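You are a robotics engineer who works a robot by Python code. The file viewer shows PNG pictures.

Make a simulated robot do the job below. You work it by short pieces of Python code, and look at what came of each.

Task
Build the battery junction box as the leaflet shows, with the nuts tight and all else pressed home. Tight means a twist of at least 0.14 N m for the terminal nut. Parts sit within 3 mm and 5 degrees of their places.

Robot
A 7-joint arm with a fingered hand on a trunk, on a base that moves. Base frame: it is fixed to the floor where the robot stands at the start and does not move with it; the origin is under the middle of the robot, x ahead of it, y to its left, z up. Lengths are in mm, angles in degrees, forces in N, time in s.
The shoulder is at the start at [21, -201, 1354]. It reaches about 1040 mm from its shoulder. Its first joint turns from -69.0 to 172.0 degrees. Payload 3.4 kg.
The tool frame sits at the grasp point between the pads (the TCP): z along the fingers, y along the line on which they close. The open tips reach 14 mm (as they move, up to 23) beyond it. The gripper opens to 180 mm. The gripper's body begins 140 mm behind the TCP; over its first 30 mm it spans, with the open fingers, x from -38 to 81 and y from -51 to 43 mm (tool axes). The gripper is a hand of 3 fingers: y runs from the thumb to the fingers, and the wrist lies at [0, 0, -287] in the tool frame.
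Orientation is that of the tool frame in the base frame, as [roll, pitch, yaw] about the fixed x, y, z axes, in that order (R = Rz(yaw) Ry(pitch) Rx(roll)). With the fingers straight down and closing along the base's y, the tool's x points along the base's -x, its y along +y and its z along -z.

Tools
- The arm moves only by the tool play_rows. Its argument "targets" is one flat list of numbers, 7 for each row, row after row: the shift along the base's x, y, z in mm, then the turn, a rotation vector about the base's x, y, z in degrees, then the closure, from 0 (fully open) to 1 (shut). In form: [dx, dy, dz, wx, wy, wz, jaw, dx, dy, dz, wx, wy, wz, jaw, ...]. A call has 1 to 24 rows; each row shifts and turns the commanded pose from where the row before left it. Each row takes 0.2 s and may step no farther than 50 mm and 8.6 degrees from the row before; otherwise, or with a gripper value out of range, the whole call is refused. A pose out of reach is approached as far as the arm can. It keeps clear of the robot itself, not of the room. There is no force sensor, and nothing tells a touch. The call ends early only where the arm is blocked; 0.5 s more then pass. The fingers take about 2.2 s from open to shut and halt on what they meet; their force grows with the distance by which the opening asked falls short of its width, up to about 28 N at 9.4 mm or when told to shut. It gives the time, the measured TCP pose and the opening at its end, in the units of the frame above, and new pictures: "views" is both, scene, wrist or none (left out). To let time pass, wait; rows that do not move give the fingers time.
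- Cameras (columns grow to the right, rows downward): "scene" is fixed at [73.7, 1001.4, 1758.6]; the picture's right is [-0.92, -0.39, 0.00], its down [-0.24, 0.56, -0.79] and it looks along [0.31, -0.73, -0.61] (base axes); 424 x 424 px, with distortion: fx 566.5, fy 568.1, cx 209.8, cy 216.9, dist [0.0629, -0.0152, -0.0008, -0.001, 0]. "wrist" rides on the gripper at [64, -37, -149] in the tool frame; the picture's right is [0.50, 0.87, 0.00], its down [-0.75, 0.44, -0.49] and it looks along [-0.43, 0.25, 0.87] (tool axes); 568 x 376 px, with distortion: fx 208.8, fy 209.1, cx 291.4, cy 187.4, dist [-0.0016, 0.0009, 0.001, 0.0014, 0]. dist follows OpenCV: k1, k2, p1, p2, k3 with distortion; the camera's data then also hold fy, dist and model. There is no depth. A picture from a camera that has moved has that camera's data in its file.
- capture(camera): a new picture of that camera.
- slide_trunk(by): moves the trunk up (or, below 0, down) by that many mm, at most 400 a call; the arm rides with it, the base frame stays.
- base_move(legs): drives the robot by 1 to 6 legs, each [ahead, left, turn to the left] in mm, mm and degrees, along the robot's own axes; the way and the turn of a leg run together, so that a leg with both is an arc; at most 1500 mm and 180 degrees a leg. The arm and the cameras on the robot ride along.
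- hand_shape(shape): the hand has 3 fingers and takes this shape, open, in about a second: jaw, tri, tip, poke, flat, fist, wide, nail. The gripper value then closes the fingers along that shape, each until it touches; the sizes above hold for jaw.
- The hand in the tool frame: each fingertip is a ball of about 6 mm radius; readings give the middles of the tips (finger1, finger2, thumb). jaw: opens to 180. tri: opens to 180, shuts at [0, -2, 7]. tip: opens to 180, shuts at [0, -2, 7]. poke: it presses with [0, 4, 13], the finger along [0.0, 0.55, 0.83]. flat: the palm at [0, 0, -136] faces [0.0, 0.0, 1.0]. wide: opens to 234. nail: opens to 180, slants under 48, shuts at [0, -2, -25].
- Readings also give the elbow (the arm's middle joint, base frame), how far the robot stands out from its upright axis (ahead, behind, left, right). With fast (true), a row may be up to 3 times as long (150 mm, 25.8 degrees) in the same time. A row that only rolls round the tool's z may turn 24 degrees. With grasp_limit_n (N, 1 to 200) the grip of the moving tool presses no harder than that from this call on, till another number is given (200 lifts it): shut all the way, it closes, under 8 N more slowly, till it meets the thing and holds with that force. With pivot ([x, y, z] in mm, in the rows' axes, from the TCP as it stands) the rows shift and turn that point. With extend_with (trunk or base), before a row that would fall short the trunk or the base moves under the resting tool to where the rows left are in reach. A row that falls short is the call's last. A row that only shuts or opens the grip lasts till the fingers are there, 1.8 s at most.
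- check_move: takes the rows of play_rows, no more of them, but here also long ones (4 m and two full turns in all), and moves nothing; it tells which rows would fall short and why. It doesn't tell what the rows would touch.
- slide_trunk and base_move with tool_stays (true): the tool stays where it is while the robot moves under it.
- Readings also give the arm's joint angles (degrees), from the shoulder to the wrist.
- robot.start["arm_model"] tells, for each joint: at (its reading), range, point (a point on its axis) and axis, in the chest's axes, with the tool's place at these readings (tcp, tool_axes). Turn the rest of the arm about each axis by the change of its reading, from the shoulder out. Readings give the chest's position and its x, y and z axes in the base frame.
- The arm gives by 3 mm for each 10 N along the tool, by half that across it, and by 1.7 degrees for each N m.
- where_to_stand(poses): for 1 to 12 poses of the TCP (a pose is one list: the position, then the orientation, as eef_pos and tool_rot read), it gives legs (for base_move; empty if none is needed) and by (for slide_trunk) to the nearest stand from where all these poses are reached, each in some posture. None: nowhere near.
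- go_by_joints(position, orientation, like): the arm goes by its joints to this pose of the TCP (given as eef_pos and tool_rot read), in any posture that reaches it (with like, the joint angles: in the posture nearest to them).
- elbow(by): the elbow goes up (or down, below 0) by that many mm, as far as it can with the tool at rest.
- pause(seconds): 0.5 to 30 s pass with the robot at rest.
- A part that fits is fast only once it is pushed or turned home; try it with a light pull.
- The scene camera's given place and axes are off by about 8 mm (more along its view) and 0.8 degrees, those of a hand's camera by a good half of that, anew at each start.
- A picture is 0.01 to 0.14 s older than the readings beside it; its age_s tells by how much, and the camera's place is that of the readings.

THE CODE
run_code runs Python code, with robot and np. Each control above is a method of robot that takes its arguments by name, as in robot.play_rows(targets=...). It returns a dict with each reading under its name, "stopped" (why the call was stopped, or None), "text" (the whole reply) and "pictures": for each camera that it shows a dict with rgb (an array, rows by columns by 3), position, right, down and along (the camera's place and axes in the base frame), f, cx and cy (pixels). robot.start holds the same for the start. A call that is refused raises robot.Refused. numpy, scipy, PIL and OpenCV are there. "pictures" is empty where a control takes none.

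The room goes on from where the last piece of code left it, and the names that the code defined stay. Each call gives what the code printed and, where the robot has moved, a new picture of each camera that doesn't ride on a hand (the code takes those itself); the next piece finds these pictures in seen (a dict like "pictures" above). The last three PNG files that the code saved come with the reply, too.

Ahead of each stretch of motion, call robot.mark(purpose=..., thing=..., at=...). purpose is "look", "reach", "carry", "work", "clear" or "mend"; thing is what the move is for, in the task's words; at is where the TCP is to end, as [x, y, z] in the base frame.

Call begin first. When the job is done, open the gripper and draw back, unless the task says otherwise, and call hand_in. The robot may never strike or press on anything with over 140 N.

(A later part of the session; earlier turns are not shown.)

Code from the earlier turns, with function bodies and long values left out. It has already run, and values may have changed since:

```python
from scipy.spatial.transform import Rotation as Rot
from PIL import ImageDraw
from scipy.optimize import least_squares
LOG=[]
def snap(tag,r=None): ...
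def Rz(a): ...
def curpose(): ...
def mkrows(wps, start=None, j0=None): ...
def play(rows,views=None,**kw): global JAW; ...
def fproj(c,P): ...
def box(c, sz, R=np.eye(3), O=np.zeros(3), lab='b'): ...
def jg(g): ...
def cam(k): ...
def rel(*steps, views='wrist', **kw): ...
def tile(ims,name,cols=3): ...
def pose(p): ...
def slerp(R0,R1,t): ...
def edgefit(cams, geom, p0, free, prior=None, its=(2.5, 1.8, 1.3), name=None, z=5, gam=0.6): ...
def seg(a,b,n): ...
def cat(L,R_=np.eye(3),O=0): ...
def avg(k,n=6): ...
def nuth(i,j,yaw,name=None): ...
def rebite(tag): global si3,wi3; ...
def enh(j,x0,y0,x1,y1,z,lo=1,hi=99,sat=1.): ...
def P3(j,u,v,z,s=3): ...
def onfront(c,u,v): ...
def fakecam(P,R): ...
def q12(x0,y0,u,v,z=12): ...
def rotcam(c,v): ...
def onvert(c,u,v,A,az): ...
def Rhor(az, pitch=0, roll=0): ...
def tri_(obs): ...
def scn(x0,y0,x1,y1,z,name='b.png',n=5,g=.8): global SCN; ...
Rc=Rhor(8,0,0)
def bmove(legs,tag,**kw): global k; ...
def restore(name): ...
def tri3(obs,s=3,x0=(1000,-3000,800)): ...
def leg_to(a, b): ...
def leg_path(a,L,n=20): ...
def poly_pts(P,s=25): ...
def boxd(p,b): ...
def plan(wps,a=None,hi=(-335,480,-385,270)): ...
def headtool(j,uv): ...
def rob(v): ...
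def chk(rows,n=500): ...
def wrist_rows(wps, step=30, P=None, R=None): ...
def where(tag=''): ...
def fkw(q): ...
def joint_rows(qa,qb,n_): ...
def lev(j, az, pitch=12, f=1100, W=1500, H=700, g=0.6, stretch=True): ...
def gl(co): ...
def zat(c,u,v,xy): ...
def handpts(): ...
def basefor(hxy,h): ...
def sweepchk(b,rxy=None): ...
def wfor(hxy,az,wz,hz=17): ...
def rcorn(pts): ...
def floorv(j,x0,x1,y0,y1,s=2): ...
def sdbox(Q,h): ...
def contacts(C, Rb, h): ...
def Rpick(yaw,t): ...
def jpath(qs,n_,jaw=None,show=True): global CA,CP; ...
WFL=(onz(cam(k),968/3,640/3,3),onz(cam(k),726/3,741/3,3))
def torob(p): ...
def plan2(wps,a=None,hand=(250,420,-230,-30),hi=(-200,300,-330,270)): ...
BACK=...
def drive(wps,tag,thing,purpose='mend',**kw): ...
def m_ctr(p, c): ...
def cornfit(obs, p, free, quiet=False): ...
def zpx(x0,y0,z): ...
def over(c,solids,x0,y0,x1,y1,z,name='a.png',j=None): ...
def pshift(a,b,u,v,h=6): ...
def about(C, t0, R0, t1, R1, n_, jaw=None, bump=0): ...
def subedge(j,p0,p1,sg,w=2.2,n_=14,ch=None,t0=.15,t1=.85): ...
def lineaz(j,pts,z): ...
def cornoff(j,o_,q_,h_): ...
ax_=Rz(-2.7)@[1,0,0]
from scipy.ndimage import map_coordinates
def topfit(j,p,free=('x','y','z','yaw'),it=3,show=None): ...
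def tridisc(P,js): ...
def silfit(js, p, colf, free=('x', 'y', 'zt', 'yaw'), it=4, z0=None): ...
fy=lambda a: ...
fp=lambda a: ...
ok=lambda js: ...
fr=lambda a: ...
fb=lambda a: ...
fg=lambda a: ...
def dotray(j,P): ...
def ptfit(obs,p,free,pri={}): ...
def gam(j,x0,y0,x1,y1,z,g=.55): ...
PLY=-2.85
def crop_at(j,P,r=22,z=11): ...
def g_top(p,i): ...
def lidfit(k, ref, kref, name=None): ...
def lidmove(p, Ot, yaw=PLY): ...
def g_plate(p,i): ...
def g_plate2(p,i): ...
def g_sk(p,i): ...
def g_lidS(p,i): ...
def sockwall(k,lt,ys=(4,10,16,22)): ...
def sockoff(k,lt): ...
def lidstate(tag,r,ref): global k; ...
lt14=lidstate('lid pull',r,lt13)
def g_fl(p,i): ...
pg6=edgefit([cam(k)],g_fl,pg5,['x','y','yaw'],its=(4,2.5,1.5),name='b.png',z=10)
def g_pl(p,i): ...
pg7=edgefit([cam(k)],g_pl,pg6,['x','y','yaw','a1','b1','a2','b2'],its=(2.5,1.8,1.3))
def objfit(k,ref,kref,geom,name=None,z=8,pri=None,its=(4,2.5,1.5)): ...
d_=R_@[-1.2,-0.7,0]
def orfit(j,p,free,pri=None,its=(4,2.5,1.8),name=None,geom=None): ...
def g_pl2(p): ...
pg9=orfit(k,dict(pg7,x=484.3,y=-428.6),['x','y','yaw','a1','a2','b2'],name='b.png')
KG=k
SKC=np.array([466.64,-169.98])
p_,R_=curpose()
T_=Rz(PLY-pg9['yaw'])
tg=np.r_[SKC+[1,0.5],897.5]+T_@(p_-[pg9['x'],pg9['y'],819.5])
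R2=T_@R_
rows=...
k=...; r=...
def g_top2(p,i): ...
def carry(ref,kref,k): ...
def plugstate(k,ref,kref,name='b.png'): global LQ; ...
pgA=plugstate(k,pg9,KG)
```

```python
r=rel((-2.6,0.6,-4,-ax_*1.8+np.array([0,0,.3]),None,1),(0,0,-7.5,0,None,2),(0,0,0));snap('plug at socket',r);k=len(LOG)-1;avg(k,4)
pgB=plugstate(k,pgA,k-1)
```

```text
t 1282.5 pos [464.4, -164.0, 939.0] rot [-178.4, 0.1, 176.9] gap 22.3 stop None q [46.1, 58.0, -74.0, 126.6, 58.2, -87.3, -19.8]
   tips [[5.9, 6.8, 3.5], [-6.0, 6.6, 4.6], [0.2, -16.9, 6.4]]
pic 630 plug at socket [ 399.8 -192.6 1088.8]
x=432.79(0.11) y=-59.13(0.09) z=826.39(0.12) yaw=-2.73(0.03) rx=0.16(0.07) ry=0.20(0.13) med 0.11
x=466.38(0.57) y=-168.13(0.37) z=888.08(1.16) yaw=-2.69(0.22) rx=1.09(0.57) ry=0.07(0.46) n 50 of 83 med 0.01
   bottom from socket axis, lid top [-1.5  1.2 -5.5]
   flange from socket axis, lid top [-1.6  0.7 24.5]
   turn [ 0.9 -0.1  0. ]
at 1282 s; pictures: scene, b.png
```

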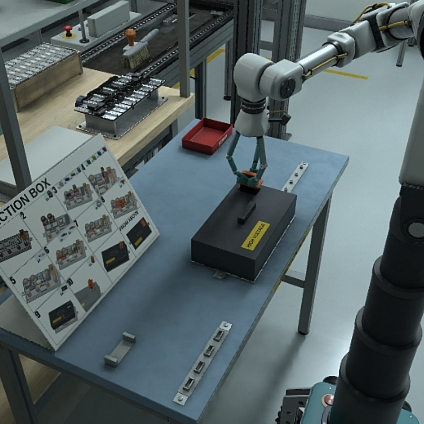

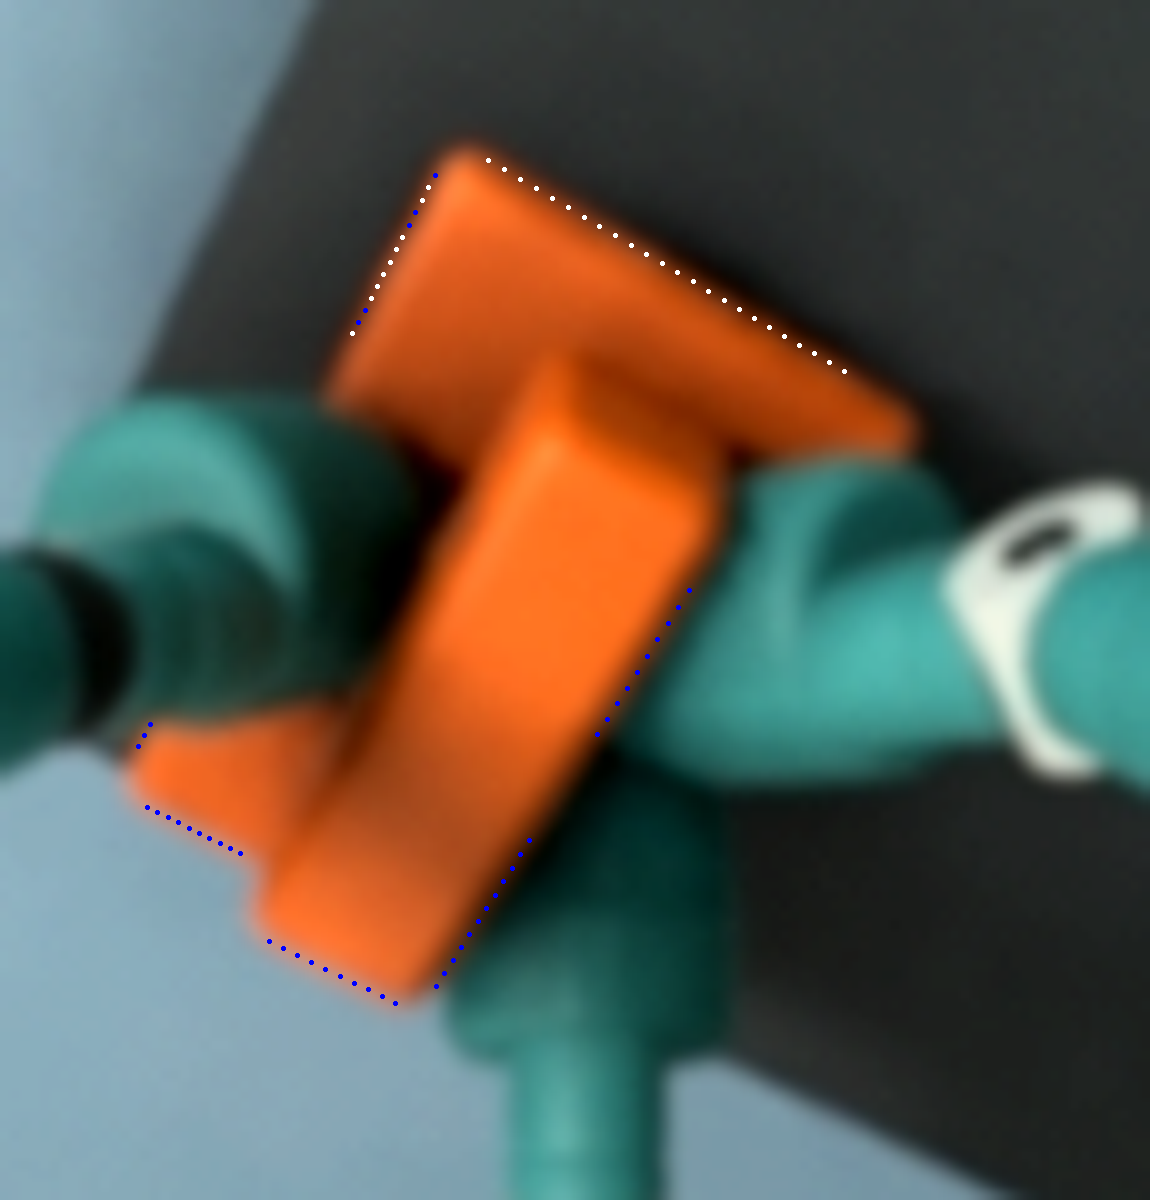

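```python
pg9=orfit(KG,pg9,['x','y','yaw','a1','a2','b2'],its=(3.2,3.2))
def plugstate(k,ref,kref,name=None):
    global LQ
    LQ=edgefit([cam(k)],g_top2,dict(lt14,x=433,y=-59.3,z=826,rx=0,ry=0),['x','y','z','yaw','rx','ry'],its=(4,2.5,1.5),prior=dict(rx=(0,.15),ry=(0,.15)))
    g0=carry(ref,kref,k);q=orfit(k,g0,['x','y','z','yaw','rx','ry'],pri=dict(z=(g0['z'],.6),rx=(g0['rx'],3),ry=(g0['ry'],3)),its=(3.5,3.2,3.2),name=name)
    Rl,Ol=pose(LQ);Rp,Op=pose(q)
    for nm,h in (('bottom',0),('flange',30)): print('  ',nm,'from socket axis, lid top',(Rl.T@(Op+Rp@[0,0,h]-Ol)-[40,-108.3,67.6]).round(1))
    print('   turn',Rot.from_matrix(Rl.T@Rp).as_rotvec(degrees=True).round(1));return q
pgB=plugstate(k,pg9,KG)
```

```text
x=483.77(0.10) y=-428.81(0.12) yaw=-33.85(0.25) a1=61.49(0.20) a2=45.58(0.33) b2=14.92(0.28) n 83 of 83 med 0.08
x=432.79(0.11) y=-59.13(0.09) z=826.39(0.12) yaw=-2.73(0.03) rx=0.16(0.07) ry=0.20(0.13) med 0.11
x=466.25(0.30) y=-168.15(0.27) z=888.14(0.30) yaw=-2.66(0.23) rx=1.08(0.32) ry=0.18(0.43) n 83 of 83 med 0.05
   bottom from socket axis, lid top [-1.6  1.2 -5.4]
   flange from socket axis, lid top [-1.6  0.7 24.6]
   turn [ 0.9 -0.   0.1]
at 1282 s; pictures: none, as the robot has not moved
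```

```python
r=rel((1.4,-1.0,-1.2,0,None,1),(0,0,0));snap('plug at socket 2',r);k=len(LOG)-1;avg(k,4)
pgC=plugstate(k,pgB,k-1)
```

```text
t 1283.0 pos [467.7, -164.9, 936.9] rot [-178.3, 0.1, 176.8] gap 22.3 stop None q [46.1, 57.9, -74.0, 126.2, 58.2, -87.2, -20.1]
   tips [[5.9, 6.8, 3.5], [-6.0, 6.6, 4.6], [0.2, -16.9, 6.4]]
pic 631 plug at socket 2 [ 401.1 -193.  1088.1]
x=432.41(0.11) y=-58.27(0.09) z=827.65(0.11) yaw=-2.79(0.04) rx=0.25(0.07) ry=0.15(0.13) med 0.02
x=467.53(0.30) y=-168.10(0.28) z=888.08(0.37) yaw=-2.81(0.25) rx=1.58(0.33) ry=-0.12(0.44) n 83 of 83 med 0.08
   bottom from socket axis, lid top [ 0.3  0.6 -6.6]
   flange from socket axis, lid top [ 0.1 -0.1 23.4]
   turn [ 1.3 -0.3 -0. ]
at 1283 s; pictures: scene
```

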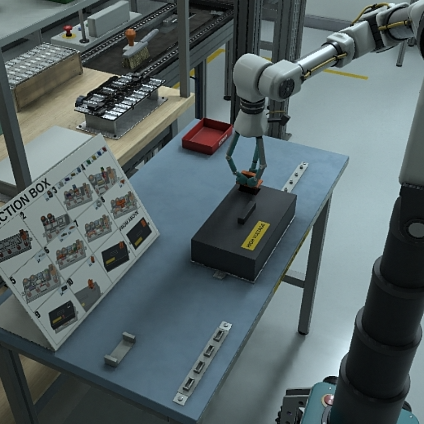

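```python
r=rel((-0.2,-0.2,-7,0,None,3),(0,0,0));snap('plug entering',r);k=len(LOG)-1;avg(k,4)
pgD=plugstate(k,pgC,k-1,'b.png')
```

```text
t 1284.0 pos [468.6, -164.8, 929.3] rot [-178.3, 0.1, 176.8] gap 22.3 stop None q [45.6, 57.6, -74.4, 125.4, 57.3, -86.5, -20.3]
   tips [[5.9, 6.8, 3.5], [-6.0, 6.6, 4.6], [0.2, -16.9, 6.4]]
pic 632 plug entering [ 402.5 -193.8 1080.2]
x=432.47(0.10) y=-59.19(0.09) z=827.11(0.11) yaw=-2.68(0.04) rx=0.12(0.06) ry=0.31(0.12) med 0.01
x=468.16(0.28) y=-170.32(0.28) z=879.37(0.30) yaw=-2.63(0.24) rx=0.06(0.33) ry=0.53(0.40) n 83 of 83 med 0.04
   bottom from socket axis, lid top [  0.6  -0.9 -14.9]
   flange from socket axis, lid top [ 0.7 -0.9 15.1]
   turn [-0.1  0.2  0. ]
at 1284 s; pictures: scene, b.png
```

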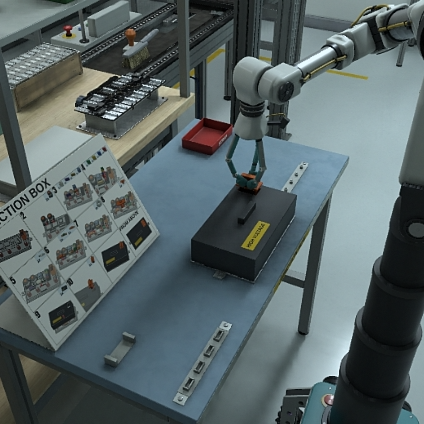

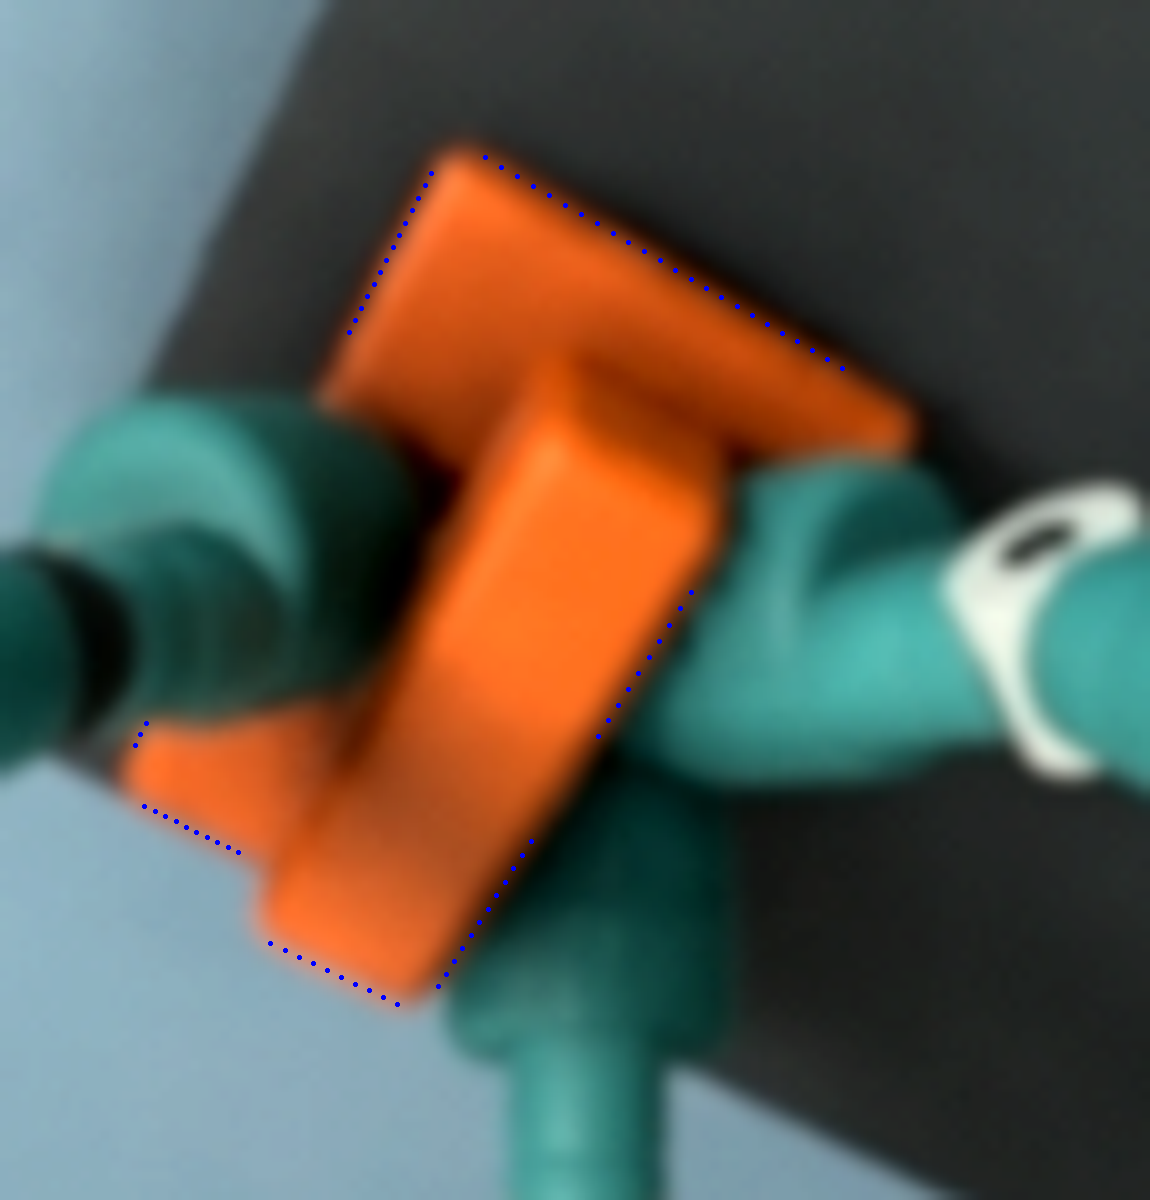

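```python
robot.mark(purpose='work',thing='orange plug',at=[468,-164.8,913.5])
r=rel((-0.6,0,-16,0,None,4),(0,0,0));snap('plug pushed',r);k=len(LOG)-1;avg(k,4)
pgE=plugstate(k,pgD,k-1,'b.png')
```

```text
t 1285.3 pos [466.5, -164.9, 915.2] rot [-178.3, 0.3, 176.9] gap 22.7 stop None q [44.4, 57.1, -75.0, 124.3, 55.7, -85.3, -20.5]
   tips [[5.9, 6.8, 3.5], [-6.0, 6.6, 4.6], [0.2, -16.9, 6.4]]
pic 633 plug pushed [ 400.2 -193.6 1065.4]
x=431.82(0.09) y=-58.80(0.09) z=826.05(0.10) yaw=-2.63(0.04) rx=0.25(0.06) ry=0.30(0.11) med 0.01
x=467.23(0.28) y=-170.48(0.27) z=865.64(0.29) yaw=-2.69(0.21) rx=-0.62(0.32) ry=-0.26(0.41) n 83 of 83 med 0.04
   bottom from socket axis, lid top [  0.3  -1.5 -27.3]
   flange from socket axis, lid top [-0.  -1.   2.7]
   turn [-0.9 -0.6 -0.1]
at 1285 s; pictures: scene, b.png
```

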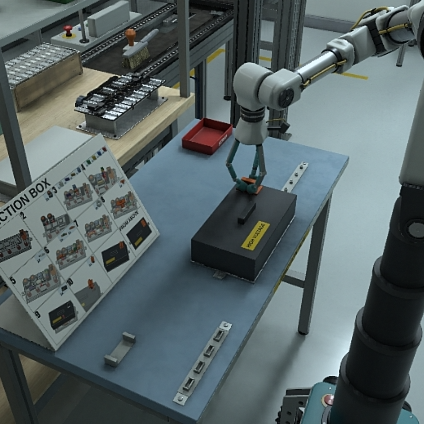

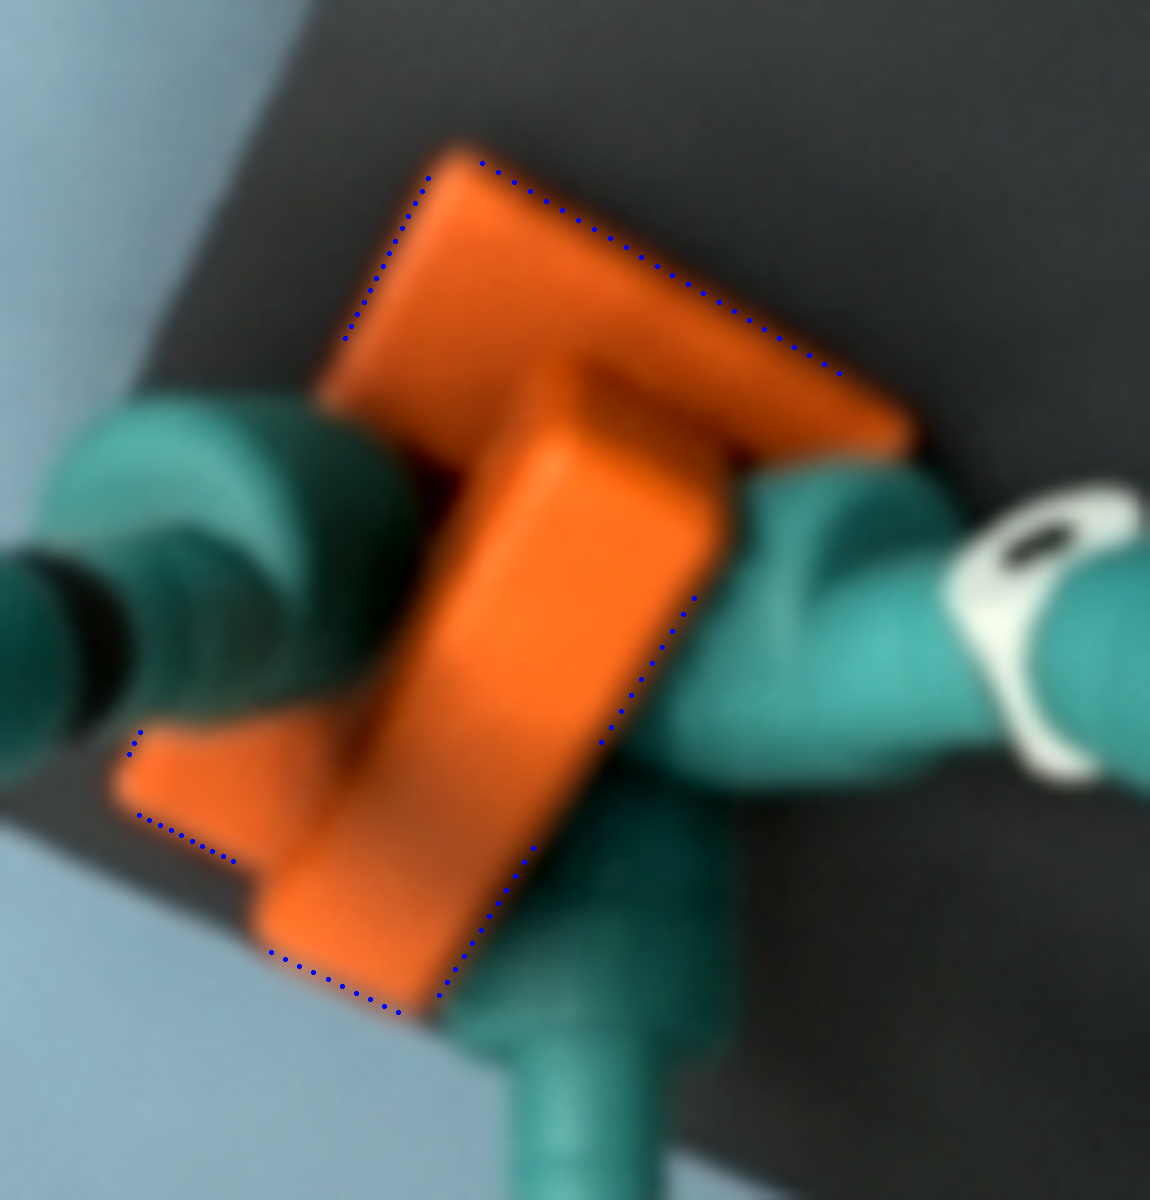

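```python
r=rel((0,0,-6,0,None,2),(0,0,0));snap('plug press a',r);k=len(LOG)-1;avg(k,4)
pgF=plugstate(k,pgE,k-1)
r=rel((0,0,-6.5,0,None,2),(0,0,0));snap('plug press b',r);k=len(LOG)-1;avg(k,4)
pgG=plugstate(k,pgF,k-1,'b.png')
```

```text
t 1286.0 pos [466.1, -164.8, 914.7] rot [-178.1, 0.5, 176.9] gap 24.4 stop None q [44.4, 56.9, -75.1, 123.9, 55.4, -85.4, -20.5]
   tips [[5.9, 6.8, 3.5], [-6.0, 6.6, 4.6], [0.4, -17.3, 4.6]]
pic 634 plug press a [ 400.  -192.6 1064.5]
x=432.42(0.09) y=-58.78(0.08) z=825.85(0.10) yaw=-2.71(0.04) rx=0.21(0.06) ry=0.21(0.11) med 0.01
x=467.84(0.28) y=-170.63(0.26) z=865.43(0.29) yaw=-2.79(0.21) rx=-0.88(0.32) ry=-0.58(0.41) n 83 of 83 med 0.04
   bottom from socket axis, lid top [  0.5  -1.6 -27.5]
   flange from socket axis, lid top [ 0.1 -1.   2.5]
   turn [-1.1 -0.8 -0.1]
t 1286.7 pos [467.1, -164.9, 915.8] rot [-177.8, 0.6, 176.9] gap 25.4 stop None q [44.3, 56.7, -75.2, 123.6, 55.1, -85.4, -20.6]
   tips [[5.9, 6.8, 3.5], [-5.1, 6.0, 3.7], [-0.1, -15.6, 4.4]]
pic 635 plug press b [ 398.9 -192.5 1064.6]
x=431.71(0.09) y=-59.21(0.08) z=826.74(0.09) yaw=-2.77(0.04) rx=0.17(0.06) ry=0.27(0.11) med 0.02
x=467.20(0.28) y=-171.08(0.26) z=866.20(0.30) yaw=-2.88(0.20) rx=-0.90(0.31) ry=-0.80(0.40) n 83 of 83 med 0.04
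   bottom from socket axis, lid top [  0.7  -1.6 -27.6]
   flange from socket axis, lid top [ 0.1 -1.   2.4]
   turn [-1.1 -1.1 -0.1]
at 1287 s; pictures: scene, b.png
```

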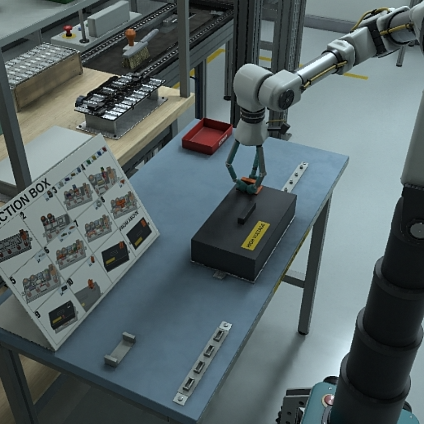

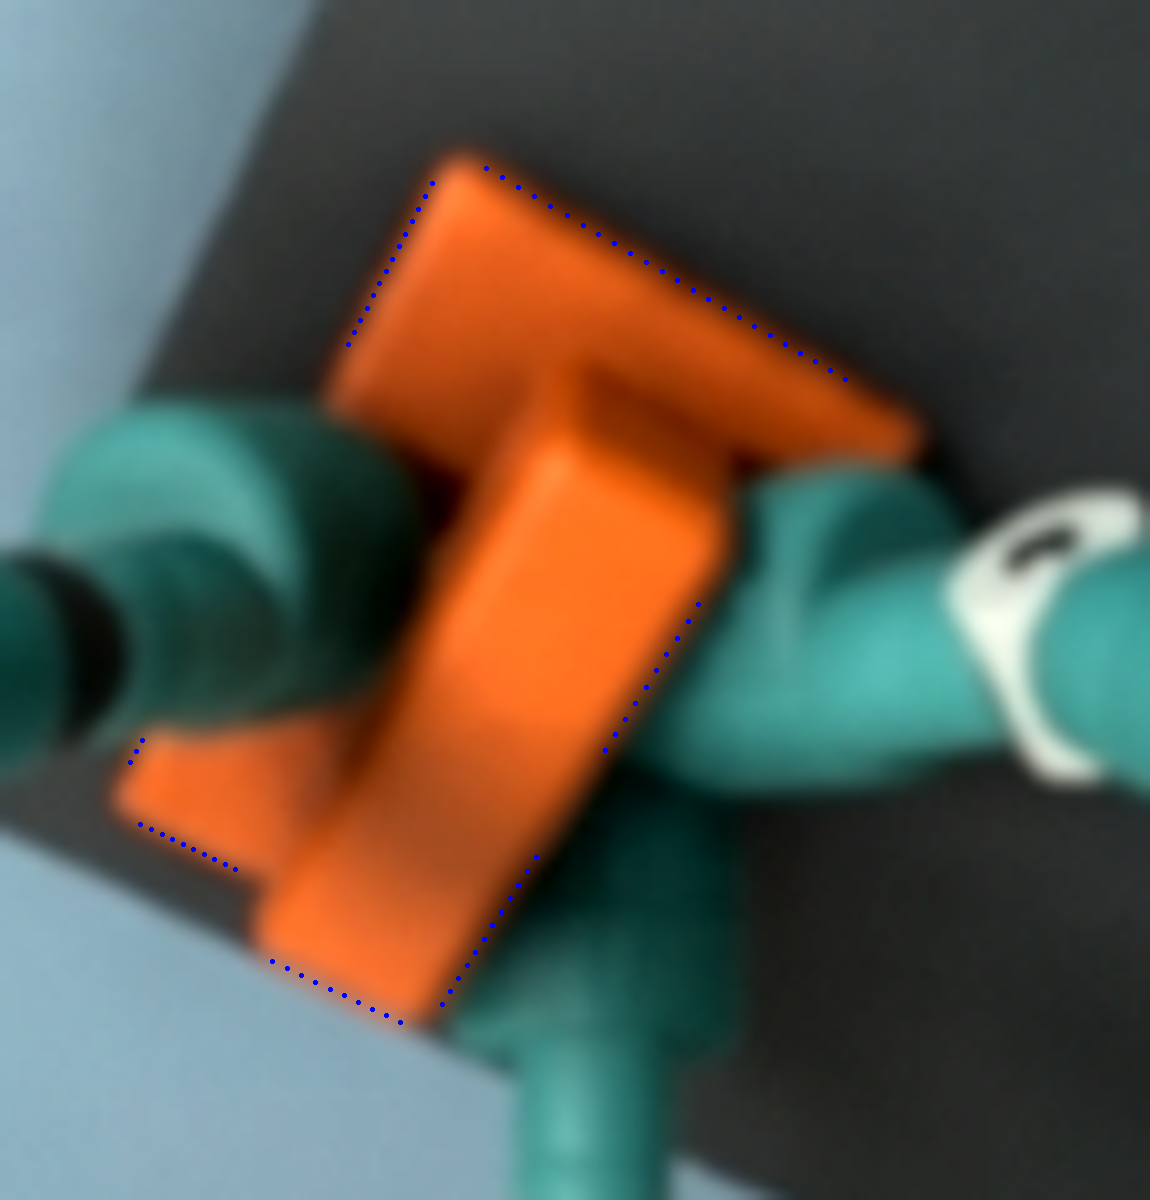

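```python
r=rel((0,0,15,0,None,3),(0,0,0));snap('plug unloaded',r);k=len(LOG)-1;avg(k,4)
pgH=plugstate(k,pgG,k-1)
r=rel((0,0,4,0,None,2),(0,0,0));snap('plug pull',r);k=len(LOG)-1;avg(k,4)
pgI=plugstate(k,pgH,k-1,'b.png')
```

```text
t 1287.6 pos [467.0, -165.5, 915.5] rot [-178.3, 0.1, 176.9] gap 23.8 stop None q [44.4, 57.0, -74.9, 124.0, 55.9, -85.5, -20.7]
   tips [[5.9, 6.8, 3.5], [-5.1, 6.0, 3.7], [0.5, -16.3, 6.2]]
pic 636 plug unloaded [ 400.7 -193.  1066.5]
x=431.81(0.09) y=-58.38(0.09) z=827.16(0.10) yaw=-2.66(0.04) rx=0.20(0.06) ry=0.27(0.11) med 0.01
x=467.04(0.28) y=-170.07(0.27) z=866.84(0.30) yaw=-2.71(0.21) rx=-0.71(0.32) ry=-0.08(0.40) n 83 of 83 med 0.04
   bottom from socket axis, lid top [  0.2  -1.5 -27.4]
   flange from socket axis, lid top [ 0.  -1.   2.6]
   turn [-0.9 -0.4 -0. ]
t 1288.3 pos [467.4, -164.2, 916.9] rot [-178.4, 0.0, 176.9] gap 22.8 stop None q [44.4, 57.2, -74.7, 124.4, 56.2, -85.5, -20.6]
   tips [[5.7, 8.1, 3.7], [-4.1, 8.2, 4.0], [0.5, -16.3, 6.2]]
pic 637 plug pull [ 402.2 -192.9 1066.5]
x=433.49(0.09) y=-57.80(0.09) z=825.74(0.10) yaw=-2.76(0.04) rx=0.18(0.06) ry=0.25(0.11) med 0.01
x=468.59(0.29) y=-169.51(0.27) z=865.63(0.31) yaw=-2.82(0.23) rx=-0.66(0.33) ry=-0.30(0.42) n 83 of 83 med 0.05
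   bottom from socket axis, lid top [  0.3  -1.5 -27.2]
   flange from socket axis, lid top [-0.  -1.   2.8]
   turn [-0.8 -0.6 -0.1]
at 1288 s; pictures: scene, b.png
```

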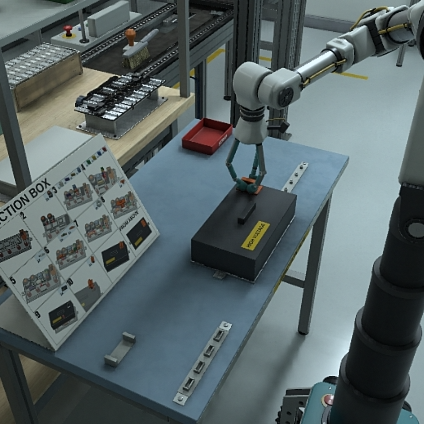

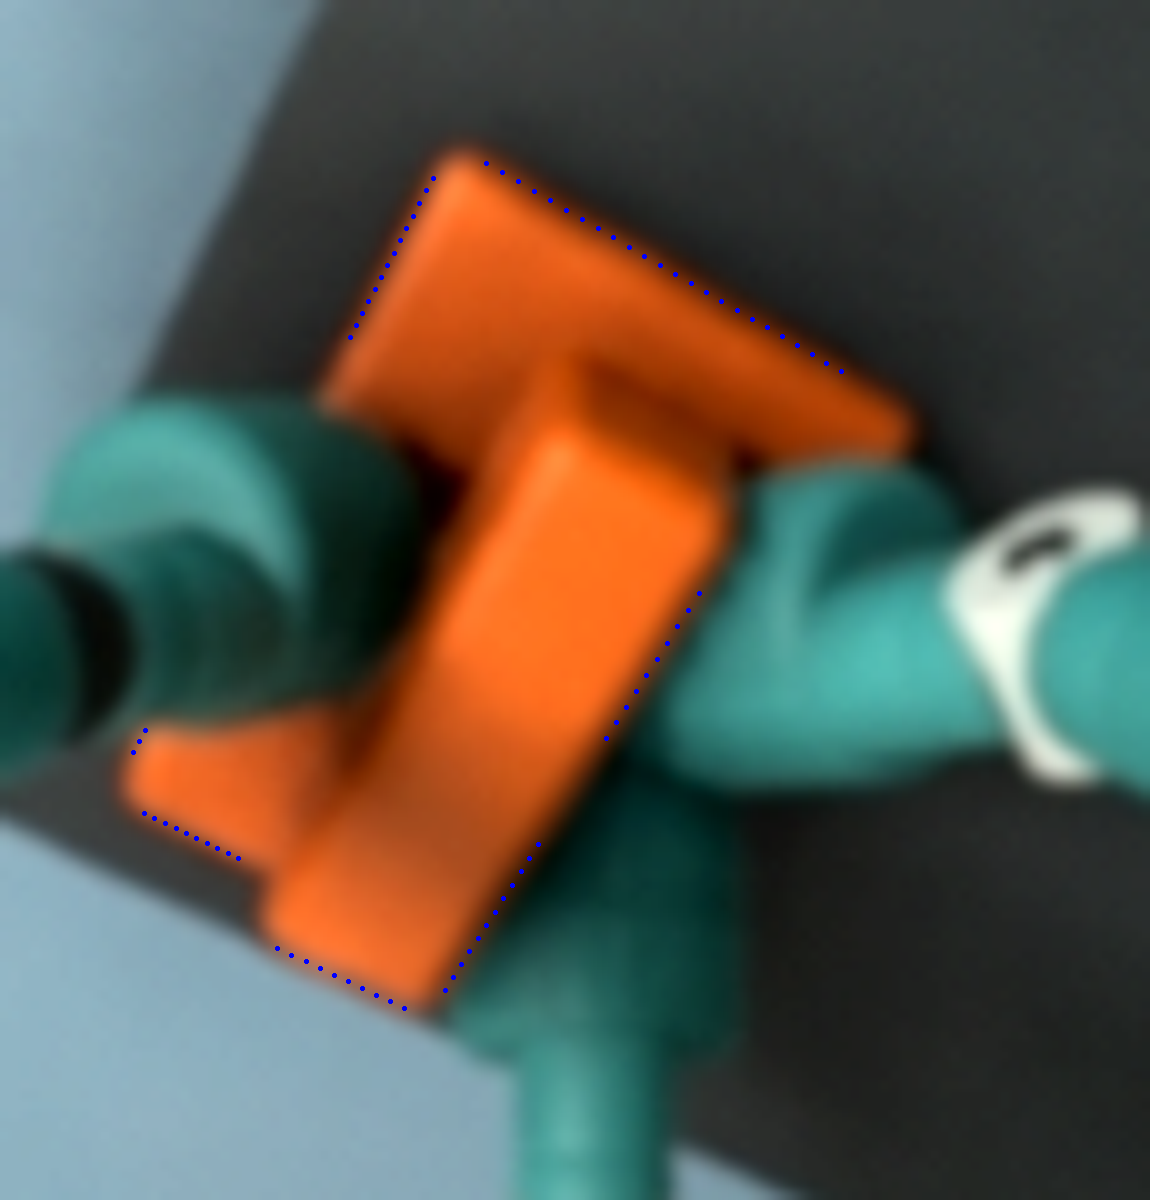

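```python
ims=[]
for j in (597,612,547):
    c=cam(j);so=[]
    for z_,col in ((865.5,'cyan'),):
        so.append(([box((0,0,0),(45,25,884.6-z_),Rz(-2.85),np.array([466.64,-169.98,z_]))],col))
    uv=fproj(c,np.array([466.64,-169.98,875]))[0];x0=int(max(0,uv[0]-55));y0=int(max(0,uv[1]-60))
    ims.append(over(c,so,x0,y0,x0+110,y0+120,5,None))
tile(ims,'a.png',3)
print(BACK,WFL)
```

```text
[(2260, -500, 268), (2230, -1600, 268), (2200, -2350, 262), (1950, -2920, 228), (1508, -3200, 209), (1130, -3295, 176), (815, -3160, 137), (490, -2750, 125), (100, -2150, 120), (-230, -1200, 92), (-260, -400, 80), (-230, 40, 0.4)] (array([1802.5,  428.5,    3. ]), array([1954.3,  452.8,    3. ]))
at 1288 s; pictures: a.png
```

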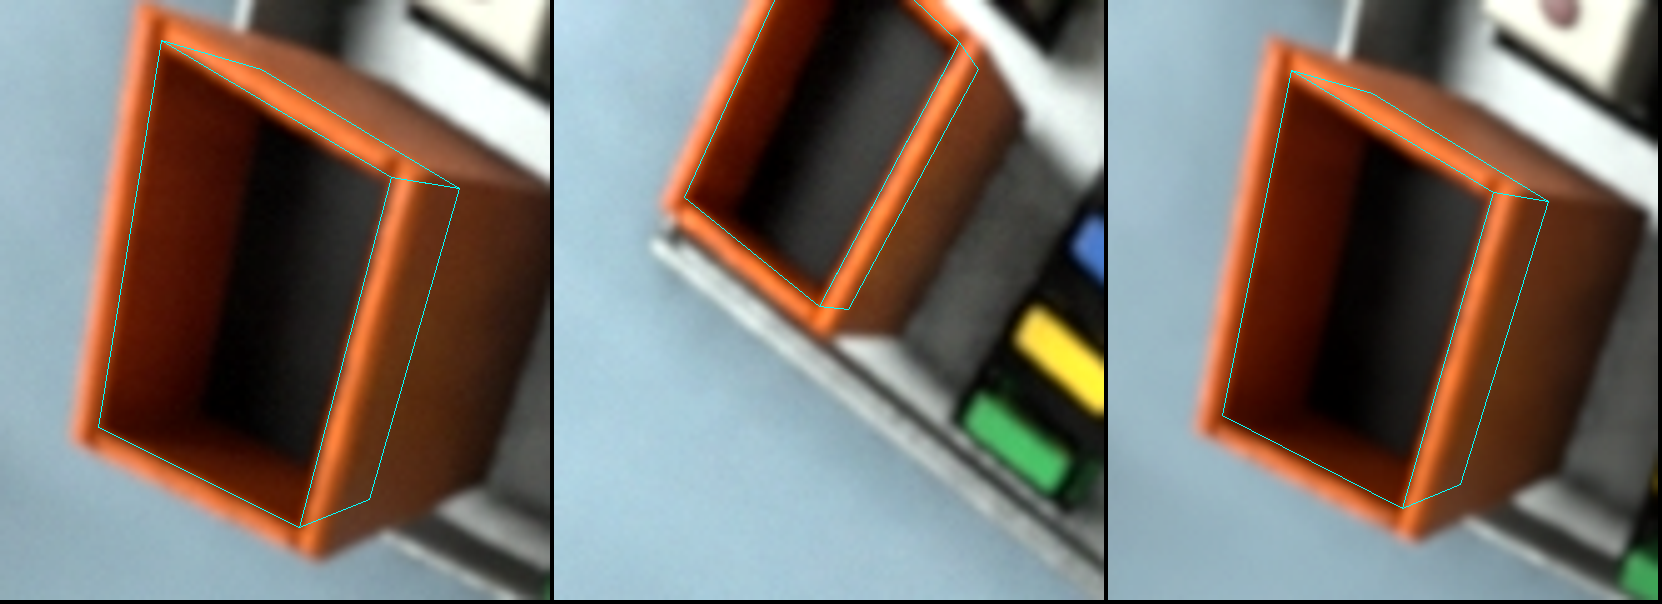

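```python
def floorz(j):
    c=cam(j);R_=Rz(-2.85);C0=np.array([466.64,-169.98,0]);im=c['rgb'].astype('f4');s=im[...,0]-im[...,2];cp=R_.T@(c['position']-C0);out=[]
    for sg_ in (-1,1):
        if sg_*cp[1]>-45: continue
        zz=np.arange(892,853,-.25);v=np.mean([map_coordinates(s,fproj(c,np.array([C0+R_@[u,sg_*12.5,z] for z in zz])).T[::-1],order=1) for u in (-4,0,4,8)],0)
        top=np.mean([map_coordinates(s,fproj(c,np.array([C0+R_@[u,sg_*14+d,884.6] for d in np.arange(-4,4.01,.2)])).T[::-1],order=1) for u in (-4,0,4,8)],0)
        i=np.nonzero(zz<872)[0][0];lvl=v[(zz<871)&(zz>868)].mean();lo=v[-8:].mean();j0=i+np.argmax(v[i:]<(lvl+lo)/2)
        w=np.clip(top-.75*top.max(),0,None);dy=(w@np.arange(-4,4.01,.2))/w.sum();sl=abs(cp[1]-sg_*12.5)/(cp[2]-870)
        if lvl-lo>10: out.append(round(zz[j0]-sg_*dy/sl*(+1)*1,1))
        print(j,'floor edge at',zz[j0],'rim offset',dy.round(2),'slope',round(sl,2),'levels',lvl.round(),lo.round())
for j in (597,592,547,562,571,583,550,601,280): floorz(j)
```

```text
597 floor edge at 864.25 rim offset 0.32 slope 0.54 levels 40.0 2.0
592 floor edge at 864.5 rim offset 0.23 slope 0.52 levels 41.0 2.0
547 floor edge at 864.5 rim offset 0.11 slope 0.49 levels 39.0 2.0
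562 floor edge at 865.25 rim offset -0.31 slope 0.4 levels 34.0 2.0
571 floor edge at 864.5 rim offset 0.1 slope 0.54 levels 39.0 2.0
583 floor edge at 863.75 rim offset 0.37 slope 0.51 levels 42.0 2.0
550 floor edge at 865.5 rim offset -0.63 slope 0.63 levels 40.0 3.0
601 floor edge at 871.75 rim offset -1.35 slope 1.17 levels 66.0 122.0
280 floor edge at 871.75 rim offset 0.42 slope 0.94 levels 65.0 132.0
at 1288 s; pictures: none, as the robot has not moved
```

```python
robot.mark(purpose='clear',thing='orange plug',at=[440,-165,985])
r=rel((0,0,-3.5,0,jg(24),1),(0,0,0,0,jg(40),1),(0,0,42,0,None,2),(-25,0,28,0,None,1),(0,0,0),grasp_limit_n=15);snap('box built',r);k=len(LOG)-1;avg(k,3)
gam(k,0,0,568,376,3,.7).save('a.png');scn(180,160,310,290,9,'b.png')
for j in range(418,546): print(j,LOG[j].get('tag'),LOG[j]['eef'].round().astype(int).tolist(),LOG[j]['rot'].round().astype(int).tolist())
```

```text
t 1290.7 pos [441.2, -165.0, 985.9] rot [-178.5, 0.2, 176.9] gap 41.5 stop None q [48.7, 61.9, -72.3, 134.7, 62.4, -90.9, -16.4]
   tips [[22.7, 13.4, 7.4], [-23.0, 12.6, 6.6], [-0.6, -27.1, 6.5]]
pic 638 box built [ 374.7 -193.8 1136.7]
418 nut4 swing 32 [341, -226, 840] [180, 0, -6]
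419 nut4 swing 44 [332, -217, 838] [-180, 0, -18]
420 nut4 eased [334, -220, 838] [-180, 0, -12]
421 off nut4 [327, -239, 867] [-180, 0, -12]
422 wrench before nut1 [320, 109, 840] [180, 0, -95]
423 jaw at nut1 [330, 107, 840] [180, 0, -96]
424 jaw on nut1 [340, 103, 837] [180, 0, -96]
425 eased from nut1 [340, 101, 840] [180, 0, -96]
426 jaw levelled [336, 101, 842] [177, -6, -95]
427 jaw shifted [335, 99, 842] [176, -6, -96]
428 jaw swept [337, 97, 842] [176, -6, -96]
429 jaw entering nut1 [337, 98, 842] [176, -6, -96]
430 jaw swept left [340, 98, 842] [176, -6, -96]
431 backed off nut1 [332, 100, 842] [176, -6, -96]
432 wrench laid [415, 167, 803] [-180, 0, -86]
433 wrench let go [415, 167, 802] [-180, 0, -86]
434 wrench regripped [410, 172, 803] [-180, 0, -86]
435 wrench up 2 [408, 170, 812] [-180, 0, -86]
436 over nut1 [342, 102, 858] [180, 0, -96]
437 just above nut1 [342, 100, 845] [180, -1, -96]
438 lowering on nut1 [341, 100, 842] [-180, 0, -96]
439 sweep left on nut1 [341, 102, 842] [-180, 0, -96]
440 jaw down on nut1 [342, 101, 839] [178, -4, -96]
441 push left on nut1 [341, 101, 840] [177, -4, -95]
442 settle on nut1 [338, 98, 840] [178, -4, -95]
443 levelled on nut1 [339, 97, 838] [176, -7, -96]
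444 nut1 swing 30 [368, 121, 836] [176, -7, -126]
445 nut1 swing 44 [383, 126, 838] [176, -7, -140]
446 nut1 swing 52 [394, 126, 838] [176, -7, -148]
447 nut1 eased [388, 126, 837] [176, -7, -141]
448 off nut1 [380, 142, 854] [176, -7, -141]
449 over nut2 [332, -51, 855] [175, -9, -31]
450 just above nut2 [332, -50, 846] [174, -10, -31]
451 lowering on nut2 [330, -50, 844] [174, -10, -32]
452 pitched over nut2 [330, -48, 856] [166, -8, -32]
453 lowering on nut2 b [329, -49, 851] [166, -8, -31]
454 sweep right on nut2 [332, -53, 853] [167, -8, -31]
455 settle on nut2 [330, -49, 850] [166, -8, -32]
456 nut2 first turn [323, -39, 849] [166, -8, -41]
457 nut2 swing [325, 12, 848] [166, -8, -81]
458 nut2 swing b [334, 28, 849] [166, -8, -97]
459 nut2 swing c [338, 33, 849] [166, -8, -101]
460 nut2 eased [334, 28, 849] [166, -8, -95]
461 off nut2 [330, 30, 867] [166, -8, -95]
462 over nut3 [325, -137, 867] [166, -9, -29]
463 just above nut3 [328, -134, 859] [166, -8, -29]
464 lowering on nut3 [326, -136, 855] [166, -8, -28]
465 sweep right on nut3 [329, -139, 853] [166, -8, -28]
466 pitched over nut3 [327, -136, 868] [157, -6, -27]
467 lowering on nut3 b [326, -136, 866] [157, -6, -27]
468 lowering on nut3 c [326, -137, 862] [157, -6, -27]
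469 nut3 first turn [321, -126, 862] [157, -6, -37]
470 nut3 sink [319, -124, 852] [163, -8, -39]
471 nut3 swing [320, -76, 851] [164, -8, -75]
472 nut3 swing b [329, -59, 851] [164, -8, -91]
473 nut3 swing c [334, -52, 849] [164, -8, -97]
474 off nut3 [328, -54, 866] [163, -8, -94]
475 off nut3 b [320, -53, 865] [163, -8, -94]
476 over nut3 again [324, -126, 863] [164, -10, -35]
477 lowering on nut3 again [323, -130, 859] [164, -10, -35]
478 nut3 second bite [319, -116, 855] [165, -10, -45]
479 nut3 swing d [322, -78, 853] [167, -11, -75]
480 nut3 swing e [334, -54, 852] [167, -11, -97]
481 over nut3 third [324, -128, 863] [165, -10, -34]
482 lowering on nut3 third [325, -130, 858] [165, -10, -34]
483 nut3 third bite [319, -117, 855] [165, -10, -44]
484 nut3 swing f [320, -85, 853] [166, -11, -70]
485 nut3 swing g [333, -54, 852] [166, -11, -96]
486 over nut3 fourth [322, -127, 863] [164, -10, -34]
487 lowering on nut3 fourth [324, -130, 857] [164, -10, -34]
488 sweep left on nut3 [324, -130, 857] [164, -10, -34]
489 sweep left on nut3 b [323, -128, 858] [164, -10, -34]
490 nut3 fourth bite [319, -117, 854] [165, -10, -44]
491 nut3 sink 4 [322, -121, 856] [165, -10, -42]
492 nut3 swing h [317, -87, 854] [164, -10, -70]
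493 nut3 swing i [320, -77, 854] [164, -10, -79]
494 nut3 swing j [322, -69, 854] [164, -10, -85]
495 nut3 swing k [326, -61, 852] [164, -10, -92]
496 off nut3 final [307, -64, 861] [164, -10, -85]
497 look for wrench [192, -76, 887] [165, -10, -85]
498 trunk low [16, -75, 380] [149, -9, -83]
499 low3 [289, 2, 136] [-157, 40, -121]
500 low4 [227, 25, 109] [-160, 33, -121]
501 over floor wrench [181, -45, 39] [180, 0, -110]
502 floor wrench low [186, -38, -7] [180, 0, -110]
503 floor nails down [186, -38, -17] [180, 0, -110]
504 floor wrench closed [186, -37, -17] [180, 0, -110]
505 floor wrench up [186, -37, 2] [180, 0, -110]
506 wrench over edge [326, -262, 853] [-180, 0, 117]
507 wrench on edge [323, -251, 806] [-180, 0, 117]
508 wrench on edge open [322, -253, 803] [-180, 0, 117]
509 off edge wrench [319, -253, 844] [-180, 0, 117]
510 before ring [207, -259, 824] [-90, -60, -66]
511 round ring [237, -249, 823] [-90, -60, -66]
512 ring gripped [238, -244, 825] [-91, -60, -66]
513 ring lifted [239, -244, 847] [-90, -60, -66]
514 ring lifted 3s [239, -244, 847] [-90, -60, -67]
515 aisle [-442, -240, 870] [-90, -60, -174]
516 aisle end [173, -2603, 870] [-90, -60, -133]
517 bay [1447, -3549, 1051] [-90, -60, -66]
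518 behind bench [2268, -88, 1050] [-90, -60, 40]
519 at bench stand [1891, 678, 803] [-180, 0, -134]
520 bench stand lower [1892, 676, 403] [-180, 0, -134]
521 trunk bottom [1764, 721, 210] [161, -11, -133]
522 under rail [1614, 804, 90] [111, -28, -122]
523 hand low [1586, 614, 65] [109, -29, -100]
524 aimed [1618, 726, 61] [110, -28, -123]
525 before relay [1503, 851, 62] [109, -28, -133]
526 beside relay [1448, 872, 62] [109, -28, -133]
527 sweep 1 [1435, 828, 55] [111, -29, -122]
528 sweep 2 [1478, 771, 62] [113, -28, -97]
529 sweep 3 [1640, 613, 62] [113, -28, -87]
530 sweep 4 [1924, 352, 61] [113, -28, -87]
531 wrench lowered [1937, 430, 34] [124, -26, -108]
532 wrench let go [1959, 429, 66] [124, -25, -108]
533 over relay [1839, 259, 118] [170, 0, -134]
534 round relay [1829, 264, 28] [170, 0, -135]
535 relay gripped [1833, 264, 24] [170, 0, -134]
536 relay lifted [2004, 297, 202] [170, 0, -135]
537 before gap [1637, -3087, 769] [170, 0, -126]
538 through gap [806, -3155, 769] [170, 0, -177]
539 past table [48, -1829, 771] [170, 0, 127]
540 home [116, -70, 770] [170, 0, 6]
541 over patch [372, 140, 914] [-122, -3, -32]
542 relay low [416, 198, 854] [-115, 0, -35]
543 relay stood [413, 198, 848] [-115, 0, -35]
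544 over upright relay [419, 211, 893] [-180, 0, 54]
545 round upright relay [417, 203, 851] [-180, 0, 54]
at 1291 s; pictures: scene, a.png, b.png
```

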